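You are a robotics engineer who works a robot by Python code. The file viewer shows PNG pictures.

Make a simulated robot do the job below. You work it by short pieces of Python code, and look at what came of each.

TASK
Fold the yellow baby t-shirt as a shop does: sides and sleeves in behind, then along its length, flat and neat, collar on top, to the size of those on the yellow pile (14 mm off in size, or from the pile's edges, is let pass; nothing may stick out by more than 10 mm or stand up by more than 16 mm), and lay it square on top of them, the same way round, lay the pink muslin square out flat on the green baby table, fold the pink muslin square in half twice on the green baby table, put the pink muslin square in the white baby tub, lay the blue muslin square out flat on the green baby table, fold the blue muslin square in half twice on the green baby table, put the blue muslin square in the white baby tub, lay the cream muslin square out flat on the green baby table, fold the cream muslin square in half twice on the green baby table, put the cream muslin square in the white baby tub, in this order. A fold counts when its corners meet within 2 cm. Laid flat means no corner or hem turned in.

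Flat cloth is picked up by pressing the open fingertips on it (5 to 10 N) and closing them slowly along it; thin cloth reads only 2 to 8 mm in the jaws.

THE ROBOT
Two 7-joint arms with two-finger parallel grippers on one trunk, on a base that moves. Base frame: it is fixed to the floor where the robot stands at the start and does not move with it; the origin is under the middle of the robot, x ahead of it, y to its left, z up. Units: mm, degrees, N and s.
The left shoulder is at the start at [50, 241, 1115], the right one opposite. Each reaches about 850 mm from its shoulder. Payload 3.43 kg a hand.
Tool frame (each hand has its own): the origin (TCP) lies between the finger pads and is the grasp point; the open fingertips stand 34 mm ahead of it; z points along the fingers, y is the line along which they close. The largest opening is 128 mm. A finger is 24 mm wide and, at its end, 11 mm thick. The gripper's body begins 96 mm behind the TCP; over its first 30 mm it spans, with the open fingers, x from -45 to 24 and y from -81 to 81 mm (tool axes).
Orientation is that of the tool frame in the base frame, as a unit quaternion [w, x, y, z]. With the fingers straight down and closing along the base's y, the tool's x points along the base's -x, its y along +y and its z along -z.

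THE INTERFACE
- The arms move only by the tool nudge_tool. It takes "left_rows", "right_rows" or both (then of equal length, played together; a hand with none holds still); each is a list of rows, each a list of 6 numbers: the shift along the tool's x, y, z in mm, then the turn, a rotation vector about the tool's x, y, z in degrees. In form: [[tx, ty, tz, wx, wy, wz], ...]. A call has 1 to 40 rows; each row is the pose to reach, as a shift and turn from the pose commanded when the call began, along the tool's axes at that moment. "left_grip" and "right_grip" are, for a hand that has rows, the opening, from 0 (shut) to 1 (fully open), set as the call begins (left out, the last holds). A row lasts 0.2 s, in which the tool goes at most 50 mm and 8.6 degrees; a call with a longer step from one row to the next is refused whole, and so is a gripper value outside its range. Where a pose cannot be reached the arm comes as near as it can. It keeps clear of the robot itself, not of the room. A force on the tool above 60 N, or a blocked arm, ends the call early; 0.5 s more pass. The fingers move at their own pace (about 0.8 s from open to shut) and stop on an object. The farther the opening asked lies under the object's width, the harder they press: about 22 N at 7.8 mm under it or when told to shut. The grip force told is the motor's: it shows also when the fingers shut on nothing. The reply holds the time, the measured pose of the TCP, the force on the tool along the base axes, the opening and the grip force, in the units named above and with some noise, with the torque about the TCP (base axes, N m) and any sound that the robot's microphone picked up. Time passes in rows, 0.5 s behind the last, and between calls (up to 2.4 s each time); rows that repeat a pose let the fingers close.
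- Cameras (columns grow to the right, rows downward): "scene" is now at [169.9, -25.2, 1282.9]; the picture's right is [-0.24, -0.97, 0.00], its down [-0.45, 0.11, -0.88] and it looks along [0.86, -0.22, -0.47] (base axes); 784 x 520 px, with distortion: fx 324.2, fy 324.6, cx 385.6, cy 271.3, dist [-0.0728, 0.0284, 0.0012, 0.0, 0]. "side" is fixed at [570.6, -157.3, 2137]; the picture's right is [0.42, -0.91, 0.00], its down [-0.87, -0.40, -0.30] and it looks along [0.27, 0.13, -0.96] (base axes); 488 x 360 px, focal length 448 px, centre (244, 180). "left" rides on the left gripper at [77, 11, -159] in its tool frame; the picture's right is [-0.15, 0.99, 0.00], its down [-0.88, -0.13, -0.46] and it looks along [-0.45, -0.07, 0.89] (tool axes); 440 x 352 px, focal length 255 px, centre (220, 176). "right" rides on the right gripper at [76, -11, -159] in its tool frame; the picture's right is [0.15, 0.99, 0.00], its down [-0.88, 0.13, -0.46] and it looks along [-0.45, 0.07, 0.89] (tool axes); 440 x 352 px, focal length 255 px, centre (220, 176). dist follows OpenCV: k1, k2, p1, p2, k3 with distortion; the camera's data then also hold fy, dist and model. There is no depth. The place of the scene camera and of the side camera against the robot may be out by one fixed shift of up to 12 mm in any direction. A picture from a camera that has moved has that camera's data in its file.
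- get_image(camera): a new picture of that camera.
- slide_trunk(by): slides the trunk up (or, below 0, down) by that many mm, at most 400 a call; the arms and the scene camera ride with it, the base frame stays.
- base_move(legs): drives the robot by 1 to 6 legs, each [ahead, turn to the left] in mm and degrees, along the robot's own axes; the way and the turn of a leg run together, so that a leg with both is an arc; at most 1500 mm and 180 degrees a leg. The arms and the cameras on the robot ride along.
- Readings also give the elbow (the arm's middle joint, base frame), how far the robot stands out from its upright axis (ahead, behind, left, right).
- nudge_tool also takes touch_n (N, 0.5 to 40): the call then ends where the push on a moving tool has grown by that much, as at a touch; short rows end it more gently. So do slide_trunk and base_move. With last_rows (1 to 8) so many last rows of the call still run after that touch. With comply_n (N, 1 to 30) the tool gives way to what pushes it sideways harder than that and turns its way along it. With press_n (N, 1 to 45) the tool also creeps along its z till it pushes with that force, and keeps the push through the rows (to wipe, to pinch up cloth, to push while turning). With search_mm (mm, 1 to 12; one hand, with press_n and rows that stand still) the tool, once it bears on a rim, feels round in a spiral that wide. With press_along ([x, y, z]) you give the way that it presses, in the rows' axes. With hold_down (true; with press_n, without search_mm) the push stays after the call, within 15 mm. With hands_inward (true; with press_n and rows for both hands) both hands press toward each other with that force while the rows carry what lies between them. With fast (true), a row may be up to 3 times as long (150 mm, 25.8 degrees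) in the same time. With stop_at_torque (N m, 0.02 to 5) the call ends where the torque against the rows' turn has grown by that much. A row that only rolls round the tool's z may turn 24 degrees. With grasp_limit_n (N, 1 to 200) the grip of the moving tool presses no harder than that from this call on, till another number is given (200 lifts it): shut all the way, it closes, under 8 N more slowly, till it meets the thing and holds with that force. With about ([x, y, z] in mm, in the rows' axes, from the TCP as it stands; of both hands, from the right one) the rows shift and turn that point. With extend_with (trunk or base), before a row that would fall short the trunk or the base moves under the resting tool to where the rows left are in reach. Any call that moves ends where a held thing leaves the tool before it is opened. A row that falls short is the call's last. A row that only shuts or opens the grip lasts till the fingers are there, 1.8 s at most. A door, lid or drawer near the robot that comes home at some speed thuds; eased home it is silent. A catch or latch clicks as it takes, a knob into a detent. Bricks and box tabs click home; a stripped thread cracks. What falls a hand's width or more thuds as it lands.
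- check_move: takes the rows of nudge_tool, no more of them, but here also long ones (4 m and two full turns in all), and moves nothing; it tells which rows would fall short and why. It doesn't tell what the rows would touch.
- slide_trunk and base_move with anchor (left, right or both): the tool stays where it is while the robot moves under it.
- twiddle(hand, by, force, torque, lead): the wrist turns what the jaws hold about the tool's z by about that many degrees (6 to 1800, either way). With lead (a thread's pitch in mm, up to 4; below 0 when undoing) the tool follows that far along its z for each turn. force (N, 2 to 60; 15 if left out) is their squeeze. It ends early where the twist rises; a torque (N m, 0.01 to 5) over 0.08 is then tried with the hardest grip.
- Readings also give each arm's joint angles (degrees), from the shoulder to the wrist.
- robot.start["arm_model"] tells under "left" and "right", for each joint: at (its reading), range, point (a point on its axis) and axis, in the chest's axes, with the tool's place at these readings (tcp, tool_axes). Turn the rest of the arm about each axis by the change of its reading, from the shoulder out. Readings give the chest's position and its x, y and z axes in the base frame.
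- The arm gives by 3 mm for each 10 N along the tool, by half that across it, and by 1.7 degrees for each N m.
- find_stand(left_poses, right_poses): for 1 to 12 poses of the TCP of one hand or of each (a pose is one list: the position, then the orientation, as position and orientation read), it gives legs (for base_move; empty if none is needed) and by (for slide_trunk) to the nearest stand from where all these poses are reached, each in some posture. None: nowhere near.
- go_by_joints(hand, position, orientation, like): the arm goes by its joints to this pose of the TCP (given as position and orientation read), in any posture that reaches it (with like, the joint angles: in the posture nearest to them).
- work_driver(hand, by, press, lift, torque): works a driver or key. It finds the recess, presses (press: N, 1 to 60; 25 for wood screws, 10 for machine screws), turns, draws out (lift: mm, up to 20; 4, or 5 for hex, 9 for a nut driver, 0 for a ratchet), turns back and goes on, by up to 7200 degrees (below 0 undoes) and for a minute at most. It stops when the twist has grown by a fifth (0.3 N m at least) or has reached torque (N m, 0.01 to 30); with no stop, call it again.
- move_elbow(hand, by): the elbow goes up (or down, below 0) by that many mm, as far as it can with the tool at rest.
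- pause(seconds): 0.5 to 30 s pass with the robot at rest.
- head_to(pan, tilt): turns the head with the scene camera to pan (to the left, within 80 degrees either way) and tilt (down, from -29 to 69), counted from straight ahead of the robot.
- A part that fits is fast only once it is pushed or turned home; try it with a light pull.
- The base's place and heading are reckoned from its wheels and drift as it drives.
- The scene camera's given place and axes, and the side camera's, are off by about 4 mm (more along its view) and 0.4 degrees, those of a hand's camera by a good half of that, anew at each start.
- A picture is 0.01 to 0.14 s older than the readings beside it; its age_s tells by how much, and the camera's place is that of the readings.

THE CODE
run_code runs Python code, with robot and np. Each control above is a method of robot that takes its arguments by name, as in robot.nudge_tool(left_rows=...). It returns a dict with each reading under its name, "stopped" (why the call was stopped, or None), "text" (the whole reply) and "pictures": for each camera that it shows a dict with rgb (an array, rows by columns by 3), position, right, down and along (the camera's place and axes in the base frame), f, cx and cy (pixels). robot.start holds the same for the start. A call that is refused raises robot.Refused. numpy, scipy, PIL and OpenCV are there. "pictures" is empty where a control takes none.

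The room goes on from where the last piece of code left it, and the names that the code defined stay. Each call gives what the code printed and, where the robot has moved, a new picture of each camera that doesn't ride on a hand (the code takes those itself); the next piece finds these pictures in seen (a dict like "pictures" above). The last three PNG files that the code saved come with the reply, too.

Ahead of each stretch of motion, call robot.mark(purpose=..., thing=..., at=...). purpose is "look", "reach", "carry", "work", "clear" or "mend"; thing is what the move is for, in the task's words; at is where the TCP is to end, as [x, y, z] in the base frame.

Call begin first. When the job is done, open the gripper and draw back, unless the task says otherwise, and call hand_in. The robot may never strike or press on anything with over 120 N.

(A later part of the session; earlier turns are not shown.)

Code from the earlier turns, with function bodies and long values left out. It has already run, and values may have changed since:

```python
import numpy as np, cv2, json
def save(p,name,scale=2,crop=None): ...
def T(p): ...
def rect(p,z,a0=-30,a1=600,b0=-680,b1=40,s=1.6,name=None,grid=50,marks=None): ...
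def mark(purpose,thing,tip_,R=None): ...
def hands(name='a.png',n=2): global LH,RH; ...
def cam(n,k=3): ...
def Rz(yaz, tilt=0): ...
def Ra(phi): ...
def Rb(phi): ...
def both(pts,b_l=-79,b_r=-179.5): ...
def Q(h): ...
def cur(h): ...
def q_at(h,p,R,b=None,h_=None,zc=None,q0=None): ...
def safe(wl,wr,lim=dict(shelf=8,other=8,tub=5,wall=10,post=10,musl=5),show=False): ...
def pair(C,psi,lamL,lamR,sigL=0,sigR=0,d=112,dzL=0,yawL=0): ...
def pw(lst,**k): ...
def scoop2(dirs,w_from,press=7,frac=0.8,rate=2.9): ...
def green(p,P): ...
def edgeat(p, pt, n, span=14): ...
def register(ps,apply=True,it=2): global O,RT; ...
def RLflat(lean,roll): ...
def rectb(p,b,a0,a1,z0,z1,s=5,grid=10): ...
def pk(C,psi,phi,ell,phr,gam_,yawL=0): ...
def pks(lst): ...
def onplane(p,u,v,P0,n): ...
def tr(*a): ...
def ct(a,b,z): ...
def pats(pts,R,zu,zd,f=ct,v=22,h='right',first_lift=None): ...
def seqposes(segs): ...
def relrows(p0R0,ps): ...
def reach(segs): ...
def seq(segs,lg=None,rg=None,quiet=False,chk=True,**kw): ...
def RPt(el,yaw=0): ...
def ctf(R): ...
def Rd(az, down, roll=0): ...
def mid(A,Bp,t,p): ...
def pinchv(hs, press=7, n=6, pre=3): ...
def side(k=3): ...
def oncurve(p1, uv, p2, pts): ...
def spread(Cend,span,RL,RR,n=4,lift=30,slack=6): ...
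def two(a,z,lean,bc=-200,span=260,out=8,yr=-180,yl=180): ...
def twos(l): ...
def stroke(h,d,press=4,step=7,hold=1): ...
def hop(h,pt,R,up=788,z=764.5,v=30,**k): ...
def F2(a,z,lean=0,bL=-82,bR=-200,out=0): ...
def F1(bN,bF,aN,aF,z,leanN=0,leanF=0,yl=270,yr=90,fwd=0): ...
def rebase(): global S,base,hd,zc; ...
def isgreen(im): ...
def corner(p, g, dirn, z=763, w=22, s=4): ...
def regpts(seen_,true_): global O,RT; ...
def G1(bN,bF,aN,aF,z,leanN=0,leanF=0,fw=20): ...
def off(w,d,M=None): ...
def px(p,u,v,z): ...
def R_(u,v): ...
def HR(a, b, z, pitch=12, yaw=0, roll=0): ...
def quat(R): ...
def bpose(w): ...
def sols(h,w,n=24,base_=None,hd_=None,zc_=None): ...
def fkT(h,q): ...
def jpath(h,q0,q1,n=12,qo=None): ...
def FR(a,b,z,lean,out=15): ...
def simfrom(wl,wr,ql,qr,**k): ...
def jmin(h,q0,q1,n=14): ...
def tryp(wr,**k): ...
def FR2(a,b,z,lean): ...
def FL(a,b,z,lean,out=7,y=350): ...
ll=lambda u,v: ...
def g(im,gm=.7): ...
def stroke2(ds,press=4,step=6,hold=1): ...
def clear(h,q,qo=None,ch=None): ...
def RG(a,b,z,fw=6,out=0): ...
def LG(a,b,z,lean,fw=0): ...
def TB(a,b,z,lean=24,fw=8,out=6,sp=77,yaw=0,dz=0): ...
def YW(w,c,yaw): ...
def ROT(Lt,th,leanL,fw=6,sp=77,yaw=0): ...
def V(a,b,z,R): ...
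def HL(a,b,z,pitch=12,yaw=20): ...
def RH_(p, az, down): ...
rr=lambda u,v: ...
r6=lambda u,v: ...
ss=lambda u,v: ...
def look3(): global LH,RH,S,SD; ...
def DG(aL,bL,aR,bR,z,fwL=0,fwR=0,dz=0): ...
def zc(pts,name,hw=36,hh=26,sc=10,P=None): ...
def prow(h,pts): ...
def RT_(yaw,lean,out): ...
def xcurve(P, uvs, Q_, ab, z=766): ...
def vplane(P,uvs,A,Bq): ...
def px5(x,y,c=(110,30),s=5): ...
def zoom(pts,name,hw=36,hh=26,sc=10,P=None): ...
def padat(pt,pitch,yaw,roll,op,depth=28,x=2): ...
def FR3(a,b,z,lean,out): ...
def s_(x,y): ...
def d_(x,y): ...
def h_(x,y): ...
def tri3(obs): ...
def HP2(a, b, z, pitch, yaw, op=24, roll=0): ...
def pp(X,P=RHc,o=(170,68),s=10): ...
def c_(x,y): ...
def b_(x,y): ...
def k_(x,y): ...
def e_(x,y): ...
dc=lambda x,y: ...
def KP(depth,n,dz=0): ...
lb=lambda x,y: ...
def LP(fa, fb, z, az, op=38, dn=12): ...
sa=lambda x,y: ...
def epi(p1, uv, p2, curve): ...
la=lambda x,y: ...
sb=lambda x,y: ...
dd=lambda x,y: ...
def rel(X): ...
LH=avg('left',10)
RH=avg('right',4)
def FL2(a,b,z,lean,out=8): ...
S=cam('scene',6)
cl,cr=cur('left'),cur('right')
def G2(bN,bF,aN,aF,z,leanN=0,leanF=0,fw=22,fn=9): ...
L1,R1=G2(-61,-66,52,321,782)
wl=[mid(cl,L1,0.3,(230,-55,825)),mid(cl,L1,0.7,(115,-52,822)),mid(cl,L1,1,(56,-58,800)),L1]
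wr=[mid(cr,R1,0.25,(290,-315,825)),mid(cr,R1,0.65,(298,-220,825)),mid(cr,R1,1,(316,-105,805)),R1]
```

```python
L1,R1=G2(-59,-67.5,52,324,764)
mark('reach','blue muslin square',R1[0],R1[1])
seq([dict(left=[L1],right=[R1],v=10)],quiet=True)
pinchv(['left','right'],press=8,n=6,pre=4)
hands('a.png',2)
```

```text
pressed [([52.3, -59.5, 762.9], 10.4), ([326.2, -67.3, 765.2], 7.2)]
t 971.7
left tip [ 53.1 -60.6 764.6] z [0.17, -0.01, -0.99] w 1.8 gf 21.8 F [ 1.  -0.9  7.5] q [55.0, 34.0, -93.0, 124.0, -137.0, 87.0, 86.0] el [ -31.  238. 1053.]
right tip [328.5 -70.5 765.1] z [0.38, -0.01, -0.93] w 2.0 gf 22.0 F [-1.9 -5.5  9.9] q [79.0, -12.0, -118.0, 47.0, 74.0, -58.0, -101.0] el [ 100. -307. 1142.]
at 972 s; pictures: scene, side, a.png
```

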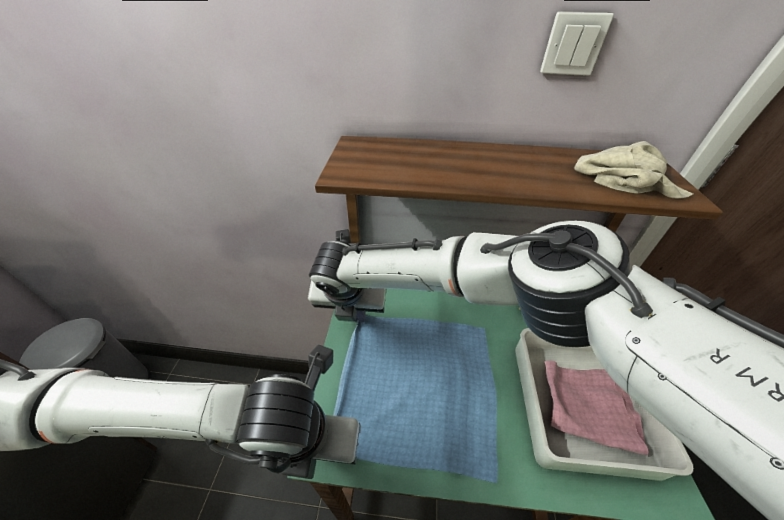

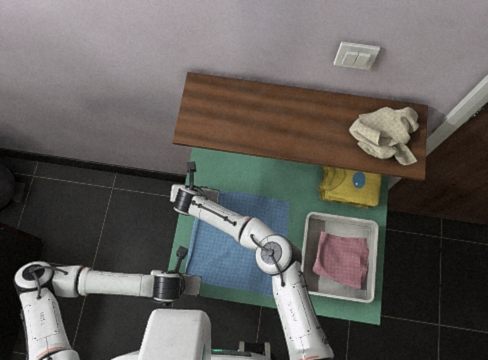

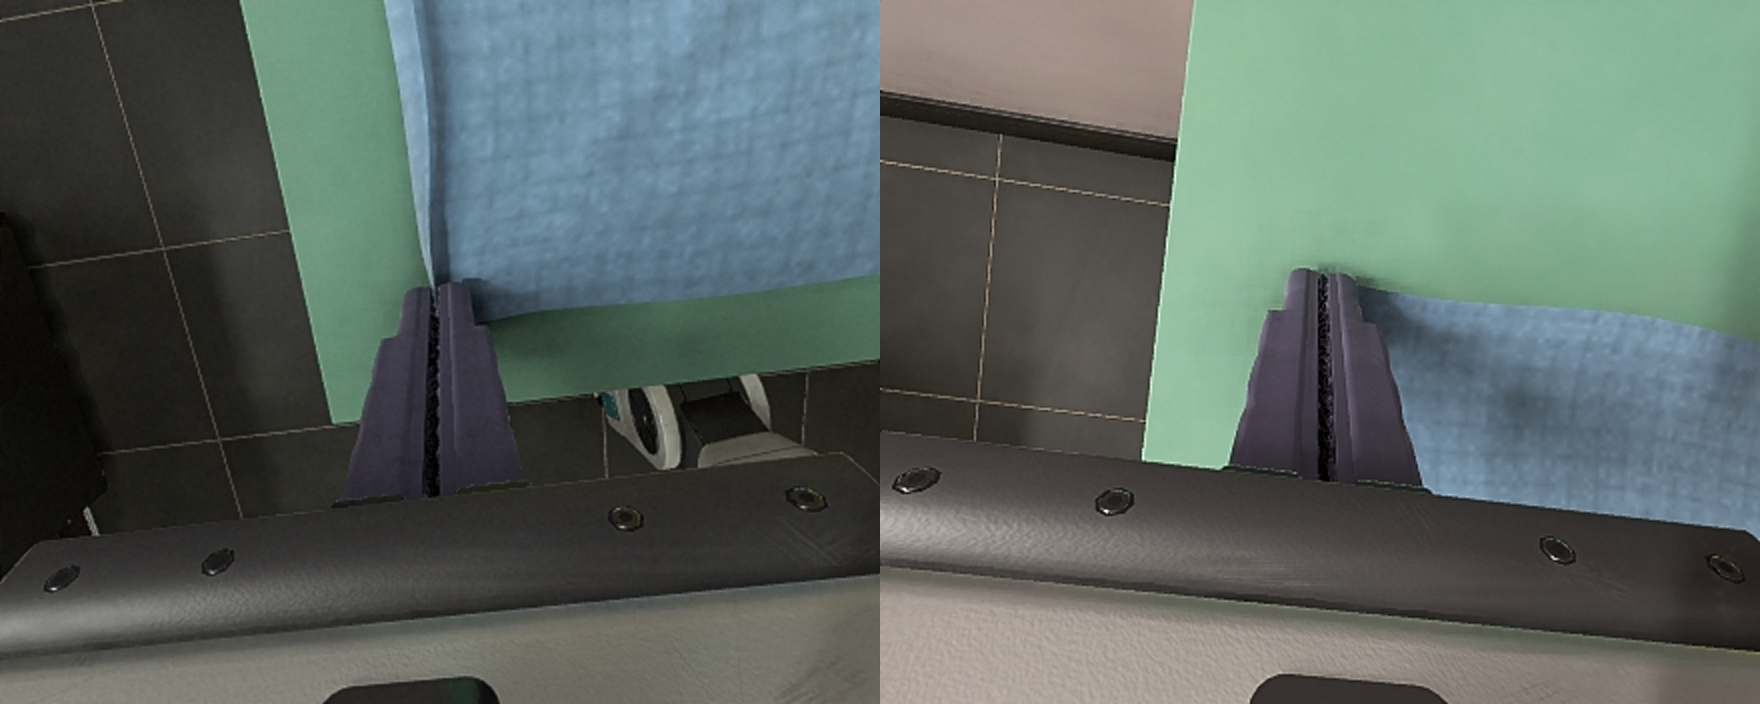

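```python
P_=[(-66,-75,53,327,781,0,0,24,10),(-92,-101,52,324,812,-4,0,30,14),(-138,-145,50,321,840,-8,0,33,16),(-193,-198,48,319,844,-14,0,33,16),(-253,-258,46,317,818,-18,0,30,14),(-290,-293,45,316,790,-18,0,25,10)]
o=[G2(*x) for x in P_]; wl=[a for a,b in o]; wr=[b for a,b in o]
print(reach([dict(left=wl,right=wr,v=24)])); safe(wl,wr,show=True)
```

```text
(14, 'every row is in reach')
0 0.0 e 0.0 0.0 [  67   32 -106  124 -132   79   93] [  70  -10  -97   47   54  -67 -106] [35, 176, 233, 0, 202, 177, 301, 45]
0 1.0 e 0.0 0.0 [  71   31 -107  126 -129   80   96] [  67   -5  -89   56   46  -72 -105] [27, 166, 218, 17, 210, 185, 300, 39]
1 1.0 e 0.0 0.0 [  74   29 -107  131 -132   80  101] [ 70   3 -92  72  41 -76 -96] [37, 148, 220, 46, 221, 199, 287, 38]
2 1.0 e 0.0 0.0 [  78   23 -106  132 -130   79  108] [ 74  12 -95  86  41 -78 -91] [44, 115, 211, 72, 224, 214, 262, 31]
3 1.0 e 0.0 0.0 [  75   17 -104  129 -132   77  109] [ 74  22 -95  95  40 -78 -92] [46, 87, 171, 74, 226, 241, 211, 33]
4 1.0 e 0.0 0.0 [  68   10 -102  119 -135   74  107] [ 69  31 -91  99  40 -75 -98] [40, 81, 114, 47, 228, 280, 150, 45]
5 1.0 e 0.0 0.0 [  65    4 -102  108 -132   71  103] [  66   35  -90   96   45  -71 -105] [39, 78, 79, 20, 224, 297, 116, 56]
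{'shelf': 27.0, 'musl': 78.0, 'tub': 79.0, 'table': 0.0, 'wall': 202.0, 'post': 177.0, 'pile': 116.0, 'other': 31.0}
at 972 s; pictures: scene, side
```

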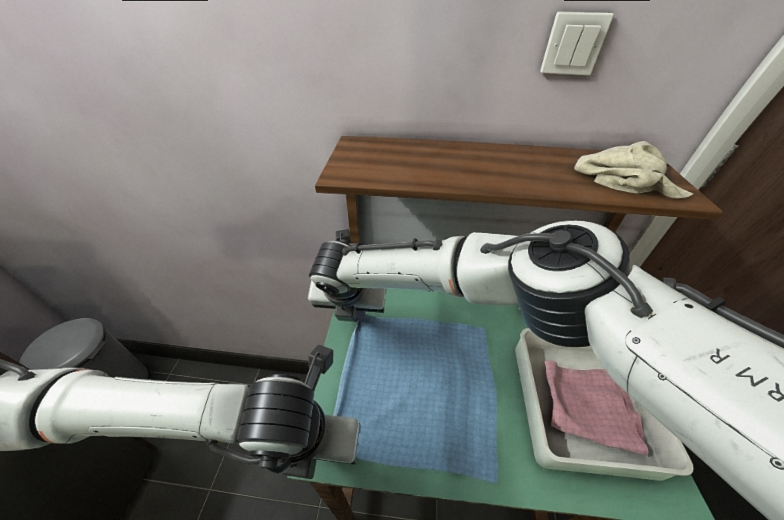

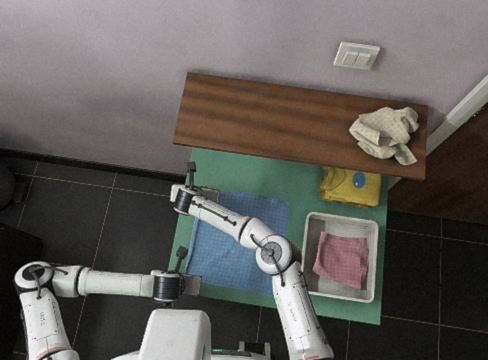

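```python
mark('work','blue muslin square',wr[-1][0],wr[-1][1])
seq([dict(left=wl,right=wr,v=20)])
hands('a.png',3); S=cam('scene',3)
rect(LH,763,0,120,-380,-260,6,name='b.png',grid=10); rect(RH,763,260,380,-380,-260,6,name='c.png',grid=10)
```

```text
right off by 4.6
t 975.7 rows 17
left tip [  46.1 -289.1  787.7] z [0.16, -0.31, -0.94] w 1.8 gf 21.5 F [-0.3  0.6  2.5] q [51.0, 5.0, -90.0, 108.0, -139.0, 80.0, 93.0] el [   7.   92. 1013.]
right tip [ 316.3 -290.6  788.9] z [0.42, 0.01, -0.91] w 2.0 gf 21.8 F [ 0.5 -0.7 -0.7] q [90.0, 30.0, -123.0, 96.0, 56.0, -53.0, -89.0] el [ 110. -529. 1197.]
at 976 s; pictures: scene, side, a.png, b.png, c.png
```

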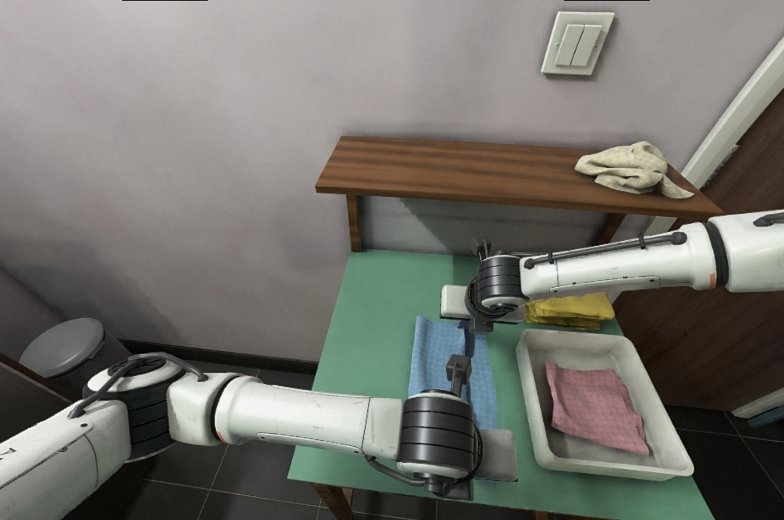

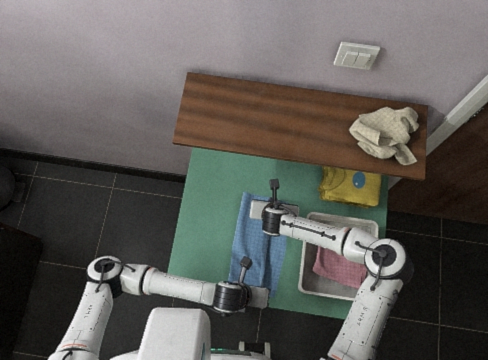

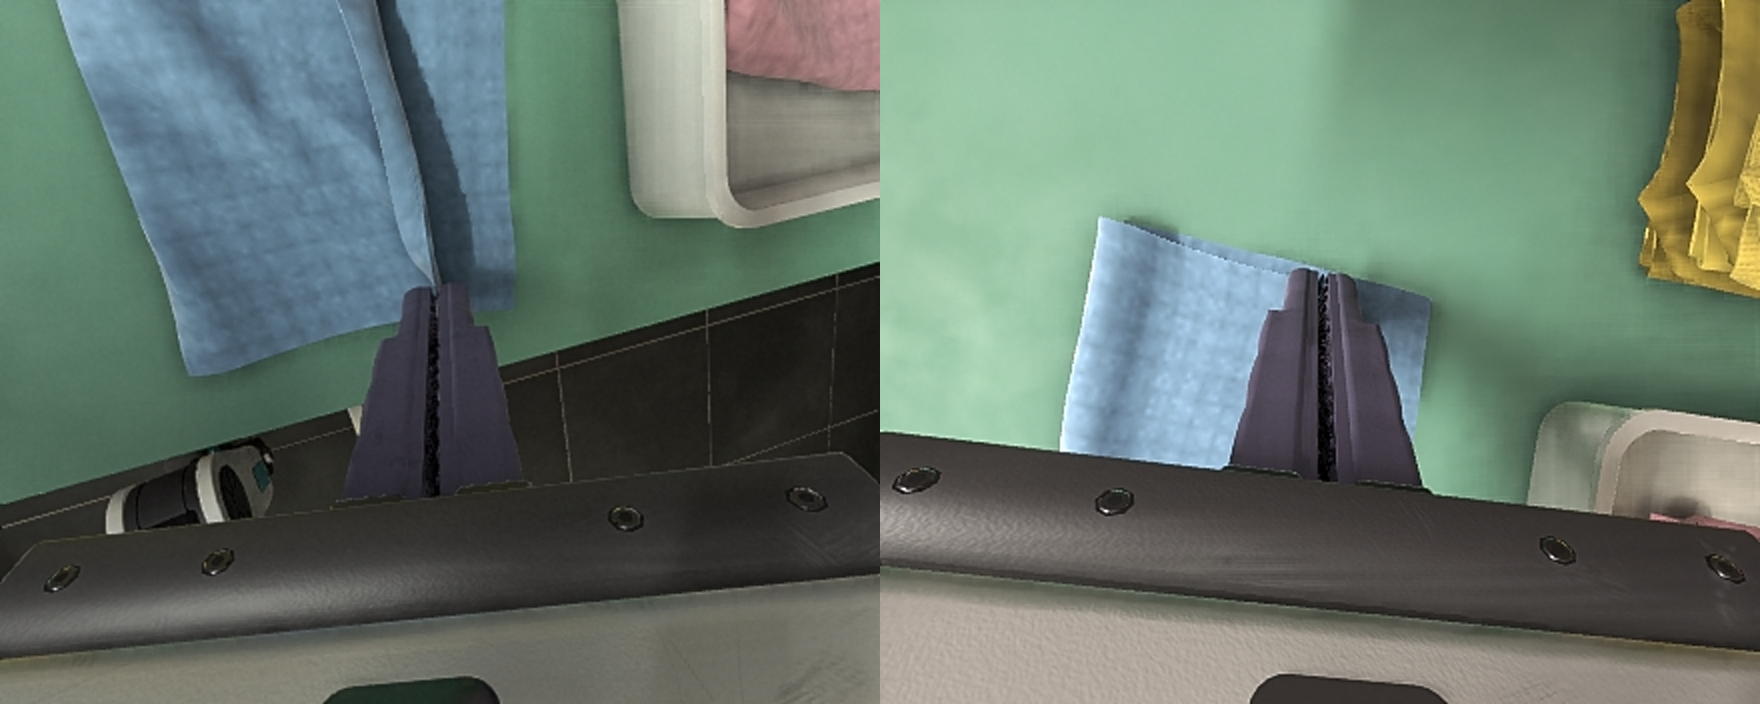

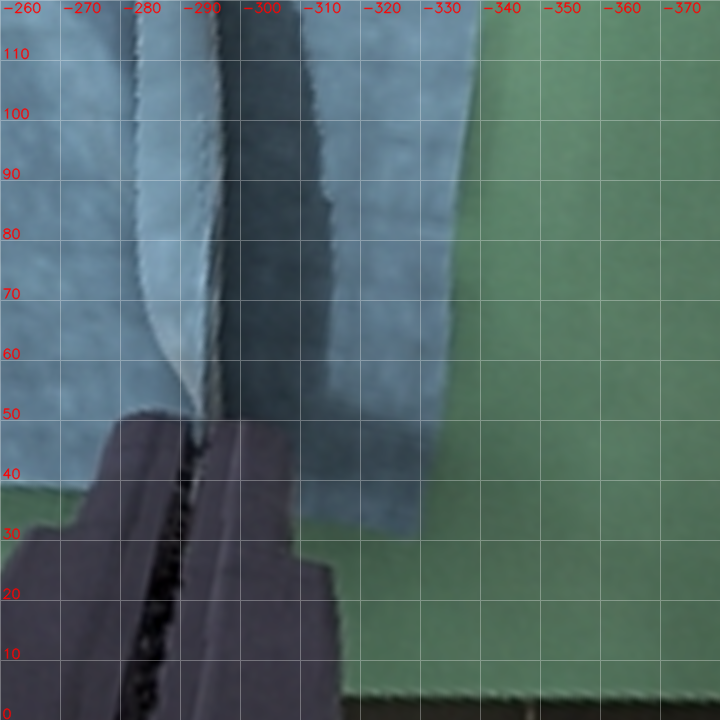

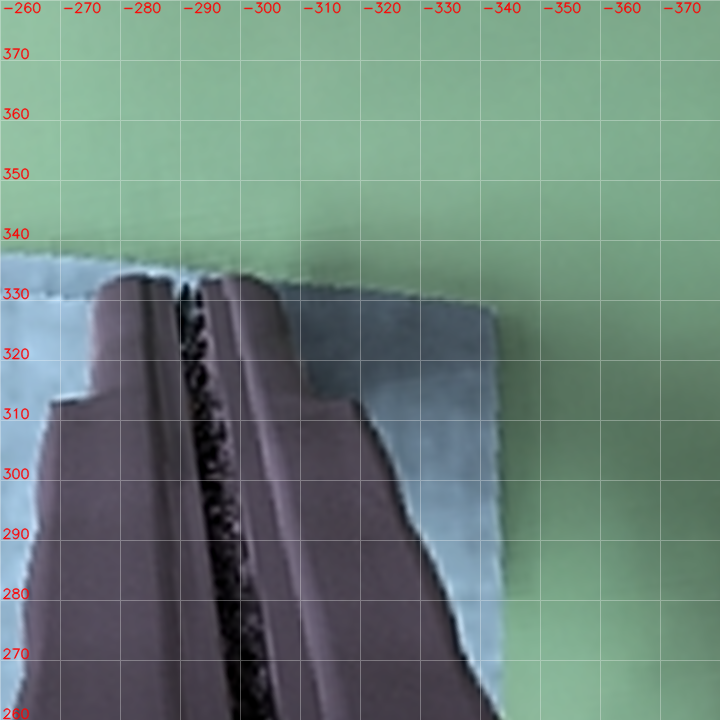

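```python
o=[G2(-298,-307,46,319,778,-14,0,23,9),G2(-301,-314,46,320,770.5,-10,0,22,9)]
wl=[a for a,b in o]; wr=[b for a,b in o]; safe(wl,wr,lim=dict(shelf=8,other=8,tub=5))
mark('work','blue muslin square',wr[-1][0],wr[-1][1])
seq([dict(left=wl,right=wr,v=10)],quiet=True)
a_,b_=G2(-304,-317,46,320,770,-8,0,22,9)
mark('clear','blue muslin square',b_[0],b_[1])
seq([dict(left=[a_],right=[b_],v=2,hold=1)],lg=20,rg=20)
hands('a.png',3)
save(g(LH['rgb'][70:190,150:290],0.7),'b.png',8); save(g(RH['rgb'][110:230,150:290],0.7),'c.png',8)
```

```text
{'shelf': 31.0, 'musl': 72.0, 'tub': 58.0, 'table': 3.0, 'wall': 209.0, 'post': 297.0, 'pile': 94.0, 'other': 54.0}
t 978.4 rows 6
left tip [  45.6 -303.6  770.4] z [0.15, -0.15, -0.98] w 19.8 gf 0.0 F [ 0.2 -0.6  0.4] q [52.0, -5.0, -92.0, 96.0, -137.0, 88.0, 93.0] el [  13.   36. 1019.]
right tip [ 320.1 -317.   773.5] z [0.37, -0.0, -0.93] w 20.0 gf 0.1 F [ 0.5 -1.1 -0.9] q [89.0, 31.0, -124.0, 92.0, 61.0, -50.0, -96.0] el [ 107. -538. 1193.]
at 978 s; pictures: scene, side, a.png, b.png, c.png
```

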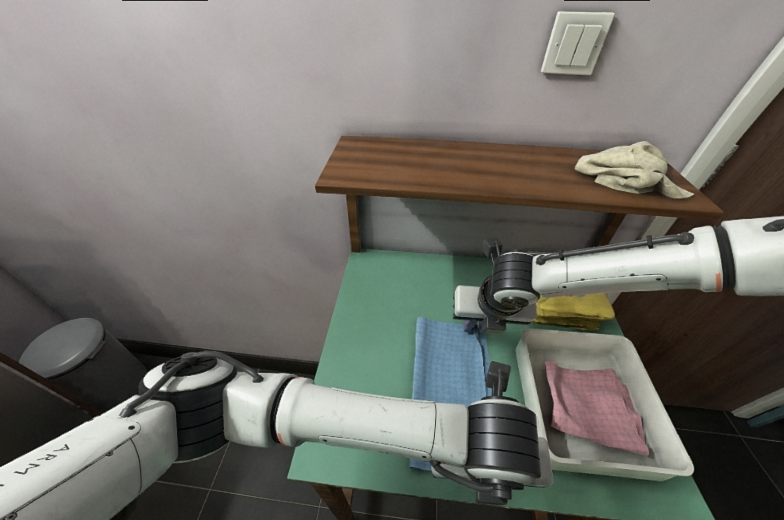

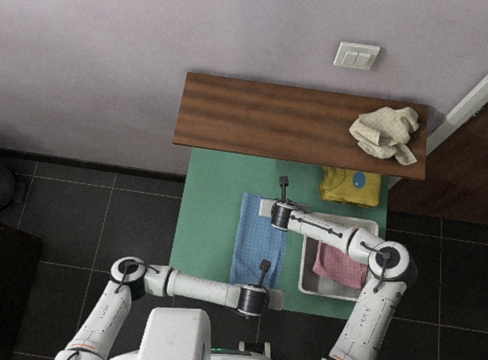

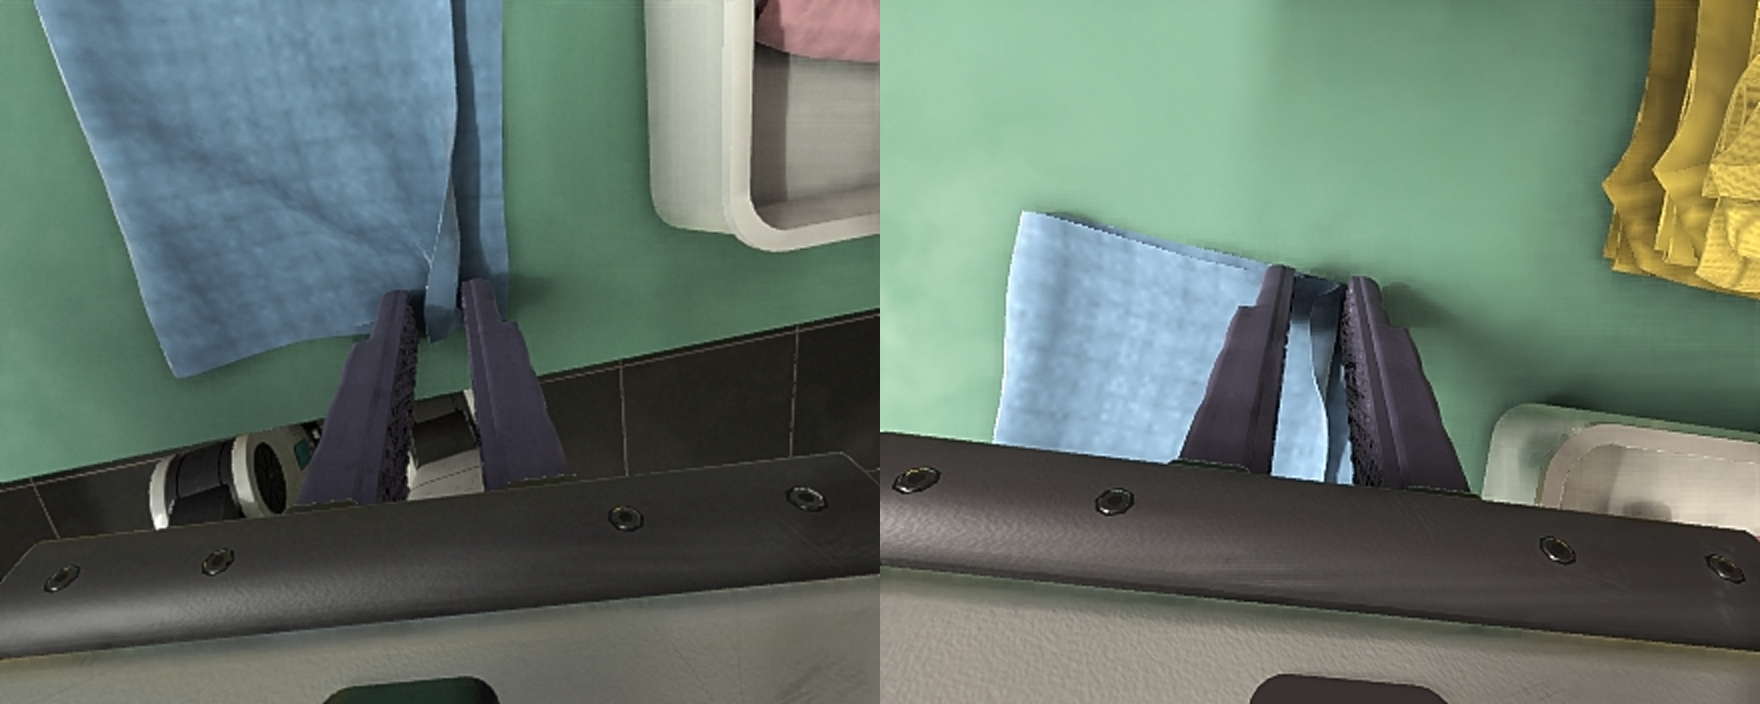

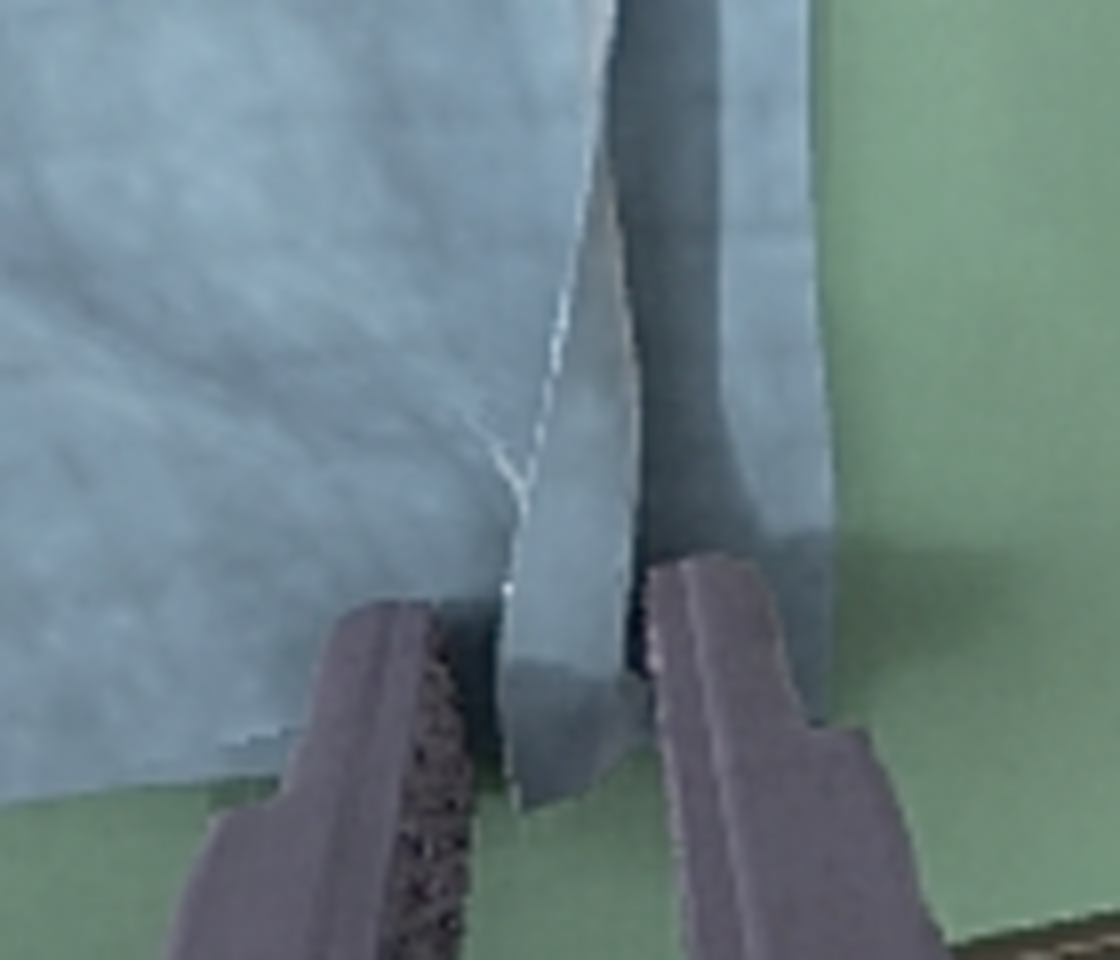

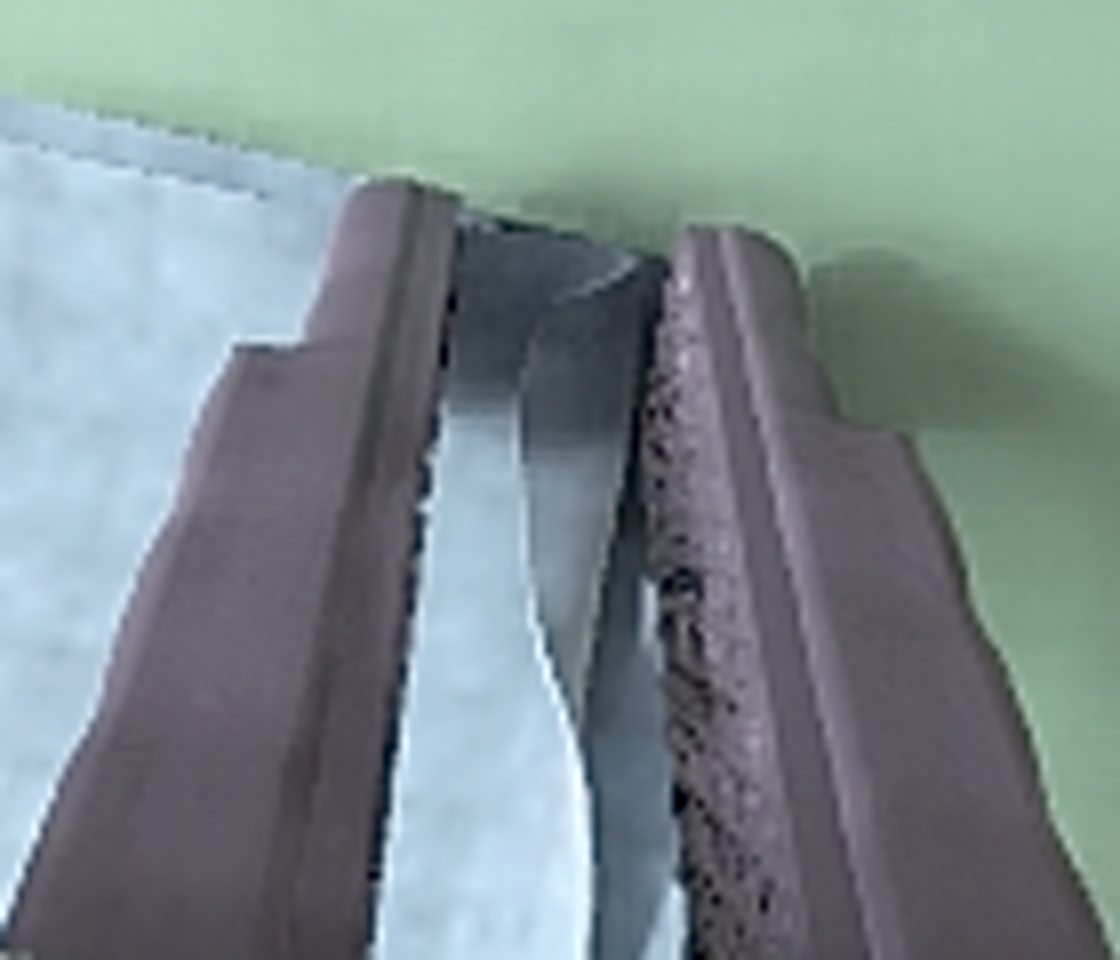

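```python
o=[G2(-316,-329,46,320,769.5,-5,0,22,9),G2(-336,-349,46,320,769,-2,0,22,9),G2(-345,-357,46,319,774,0,0,22,9),G2(-338,-350,46,314,800,0,0,25,9)]
wl=[a for a,b in o]; wr=[(b[0]-np.array([0,0,1.2]),b[1]) for a,b in o]; safe(wl,wr,lim=dict(shelf=8,other=8,tub=5))
mark('clear','blue muslin square',wr[-1][0],wr[-1][1])
seq([dict(left=wl,right=wr,v=10)])
hands('a.png',3)
rect(LH,765,0,140,-380,-240,6,name='b.png',grid=10); rect(RH,765,240,380,-380,-240,6,name='c.png',grid=10)
```

```text
{'shelf': 31.0, 'musl': 72.0, 'tub': 23.0, 'table': 4.0, 'wall': 209.0, 'post': 305.0, 'pile': 52.0, 'other': 22.0}
10 left hand would fall short: row 4, 5, 6, 7, 8, 9, 10 (row 4: the arm would meet the robot's body; short by 7.0 mm and 1.0 degrees; no clear posture reaches the last pose from here; it does with the tool turned by [-7.0, -13.0, -2.0] degrees about the base axes; with extend_with the robot looks for a place from which the rows are in reach)
Traceback (most recent call last):
  File "code448", line 4, in <module>
    seq([dict(left=wl,right=wr,v=10)])
    ~~~^^^^^^^^^^^^^^^^^^^^^^^^^^^^^^^
  File "code170", line 30, in seq
    if 'every row is in reach' not in t: print(N,t); raise Short('reach')
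                                                     ^^^^^^^^^^^^^^^^^^^^
Short: reach
at 978 s; pictures: scene, side
```

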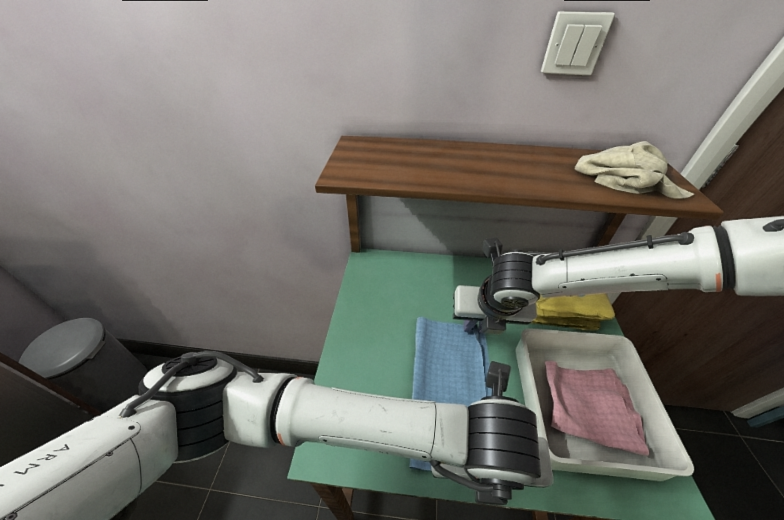

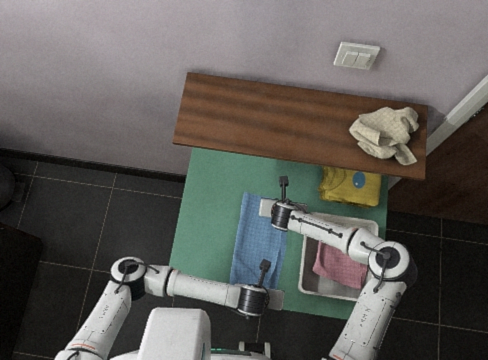

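```python
o=[G2(-316,-329,46,320,771,-11,0,22,8),G2(-336,-349,46,320,772,-15,0,22,7),G2(-345,-357,46,319,777,-17,0,22,7),G2(-334,-350,48,314,803,-16,0,25,7)]
wl=[a for a,b in o]; wr=[(np.array([b[0][0],b[0][1],z]),b[1]) for (a,b),z in zip(o,(771.3,770.8,776,802))]
print(reach([dict(left=wl,right=wr,v=10)])); safe(wl,wr,lim=dict(shelf=8,other=8,tub=5))
seq([dict(left=wl,right=wr,v=10)])
hands('a.png',3)
rect(LH,765,0,140,-380,-240,6,name='b.png',grid=10); rect(RH,765,240,380,-380,-240,6,name='c.png',grid=10)
```

```text
(10, 'every row is in reach')
{'shelf': 31.0, 'musl': 72.0, 'tub': 23.0, 'table': 3.0, 'wall': 209.0, 'post': 305.0, 'pile': 52.0, 'other': 44.0}
t 980.7 rows 10
left tip [  47.4 -334.2  803.3] z [0.12, -0.28, -0.95] w 19.8 gf 0.0 F [0.  0.5 2.6] q [52.0, -5.0, -88.0, 98.0, -134.0, 84.0, 91.0] el [  16.   39. 1022.]
right tip [ 313.6 -350.6  802.2] z [0.42, -0.0, -0.91] w 20.0 gf 0.0 F [-0.7 -1.6 -1.9] q [92.0, 40.0, -124.0, 101.0, 55.0, -52.0, -94.0] el [  89. -578. 1209.]
at 981 s; pictures: scene, side, a.png, b.png, c.png
```

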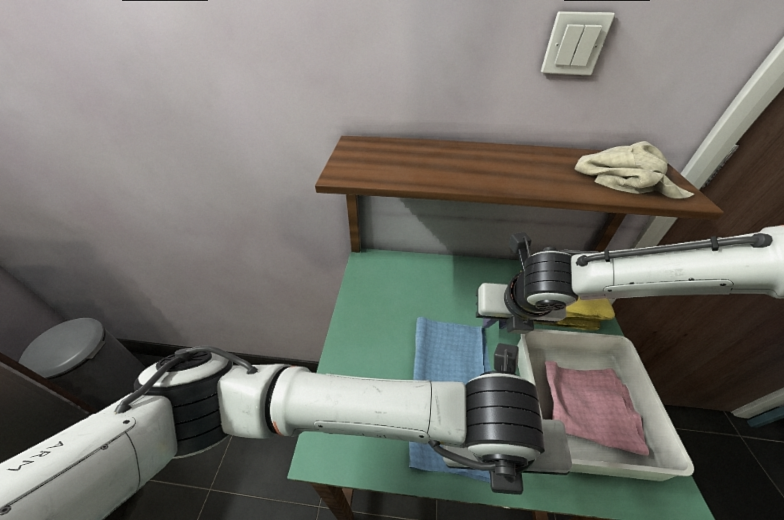

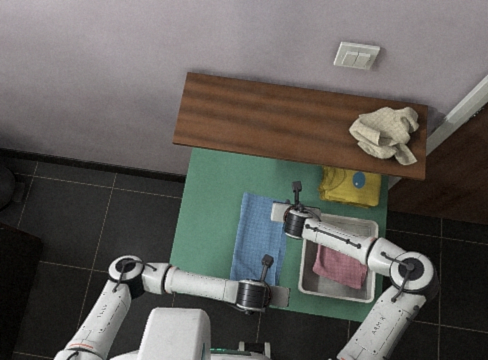

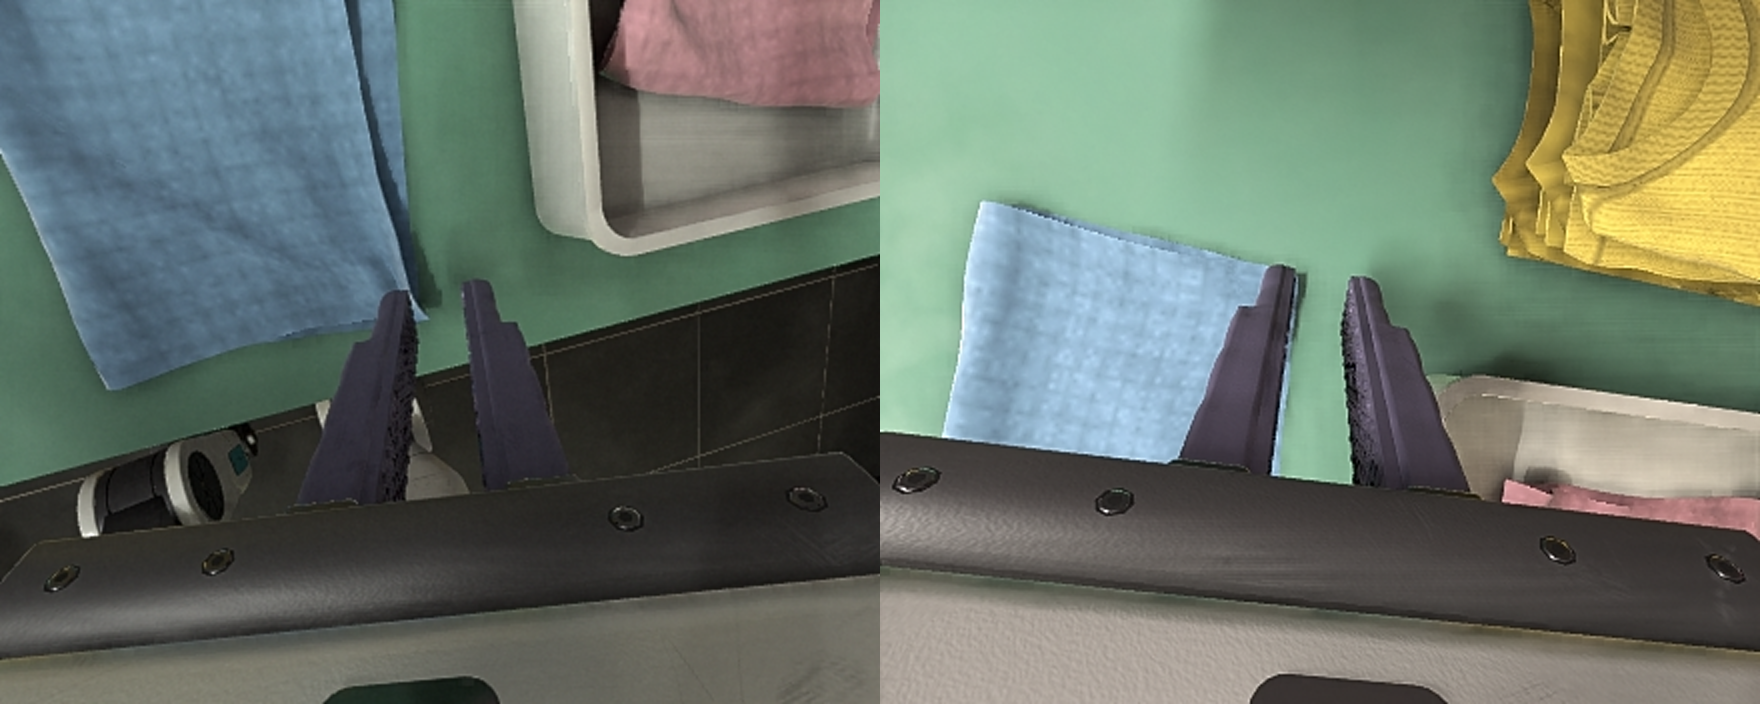

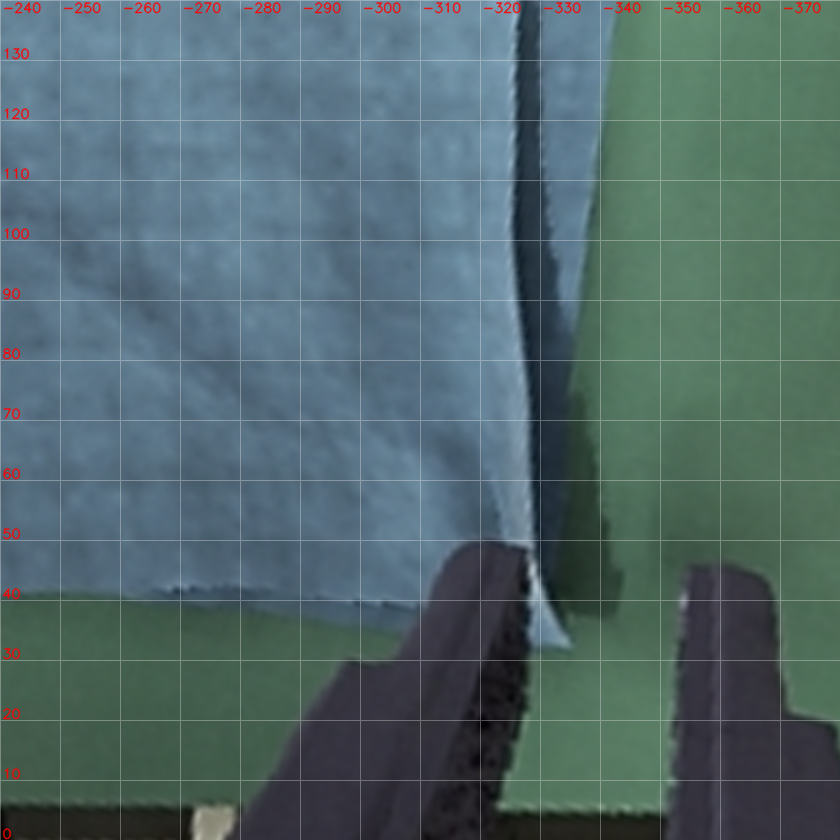

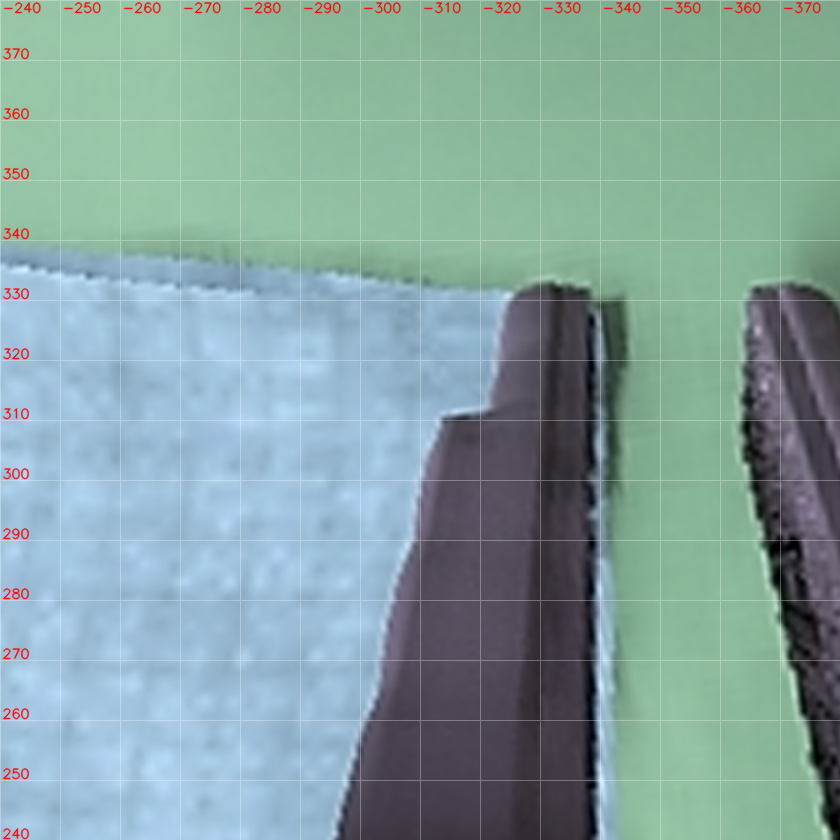

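```python
cl,cr=cur('left'),cur('right')
L2=FL(48,-200,792,0,12,352); R2=FR3(44,-316,792,0,2)
wl=[mid(cl,L2,0.35,(50,-275,818)),mid(cl,L2,0.8,(50,-215,815)),mid(cl,L2,1,(48,-200,803)),L2]
wr=[mid(cr,R2,0.3,(270,-345,825)),mid(cr,R2,0.7,(170,-338,828)),mid(cr,R2,1,(75,-322,812)),R2]
print(reach([dict(left=wl,right=wr,v=35)])); safe(wl,wr,show=True)
```

```text
(17, 'every row is in reach')
0 0.0 e 0.0 0.0 [  67   -6 -100   98 -123   72  102] [  79   44 -106  101   51  -61 -102] [40, 77, 25, 34, 226, 343, 59, 45]
0 1.0 e 0.0 0.0 [  69    3  -98  107 -120   75  129] [ 73  44 -92 105  56 -78 -80] [40, 81, 24, 51, 242, 348, 90, 81]
1 1.0 e 0.0 0.0 [  60   14  -88  112 -121   84  156] [ 77  47 -97 117  67 -81 -37] [134, 171, 34, 49, 330, 401, 170, 63]
2 1.0 e 0.0 0.0 [  51   16  -81  112 -125   89  166] [ 69  51 -95 129  66 -80  -3] [214, 254, 58, 38, 413, 425, 237, 60]
3 1.0 e 0.0 0.0 [  49   16  -80  111 -126   89  164] [ 63  49 -96 132  59 -81   1] [245, 289, 64, 27, 437, 425, 258, 52]
{'shelf': 37.0, 'musl': 77.0, 'tub': 22.0, 'table': 27.0, 'wall': 226.0, 'post': 343.0, 'pile': 59.0, 'other': 45.0}
at 981 s; pictures: scene, side
```

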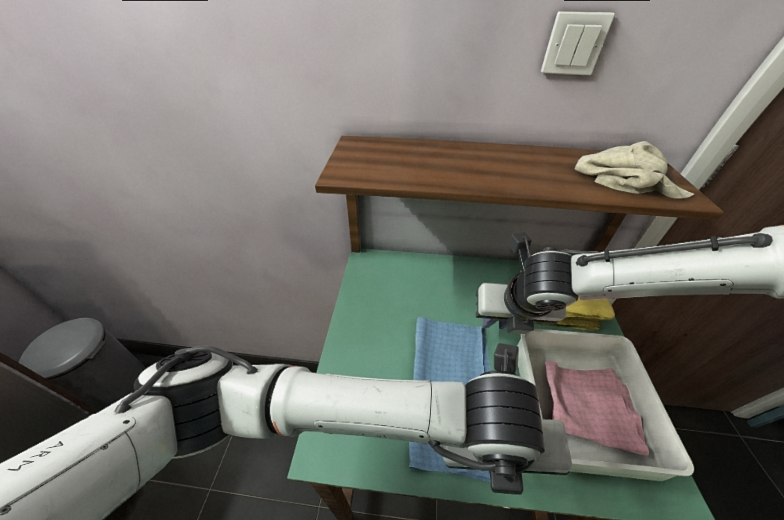

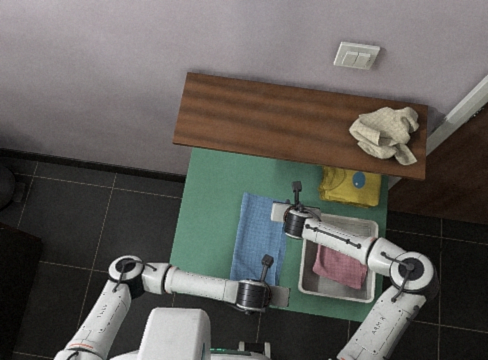

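```python
mark('reach','blue muslin square',(44,-316,763),R2[1])
seq([dict(left=wl,right=wr,v=35)],lg=36,rg=40)
hands('a.png',4); S=cam('scene',4)
rect(LH,765,0,140,-270,-130,6,name='b.png',grid=10); rect(RH,765,0,140,-380,-240,6,name='c.png',grid=10)
```

```text
t 984.6 rows 17
left tip [  48.3 -199.8  792.2] z [-0.0, -0.2, -0.98] w 35.8 gf 0.0 F [-0.5 -0.4  0.9] q [35.0, 12.0, -66.0, 111.0, -137.0, 100.0, 154.0] el [-54. 121. 962.]
right tip [  43.9 -316.   792.3] z [-0.0, 0.04, -1.0] w 40.0 gf 0.1 F [-0.4 -0.1 -0.1] q [82.0, 46.0, -116.0, 132.0, 63.0, -69.0, 8.0] el [  67. -606. 1168.]
at 985 s; pictures: scene, side, a.png, b.png, c.png
```

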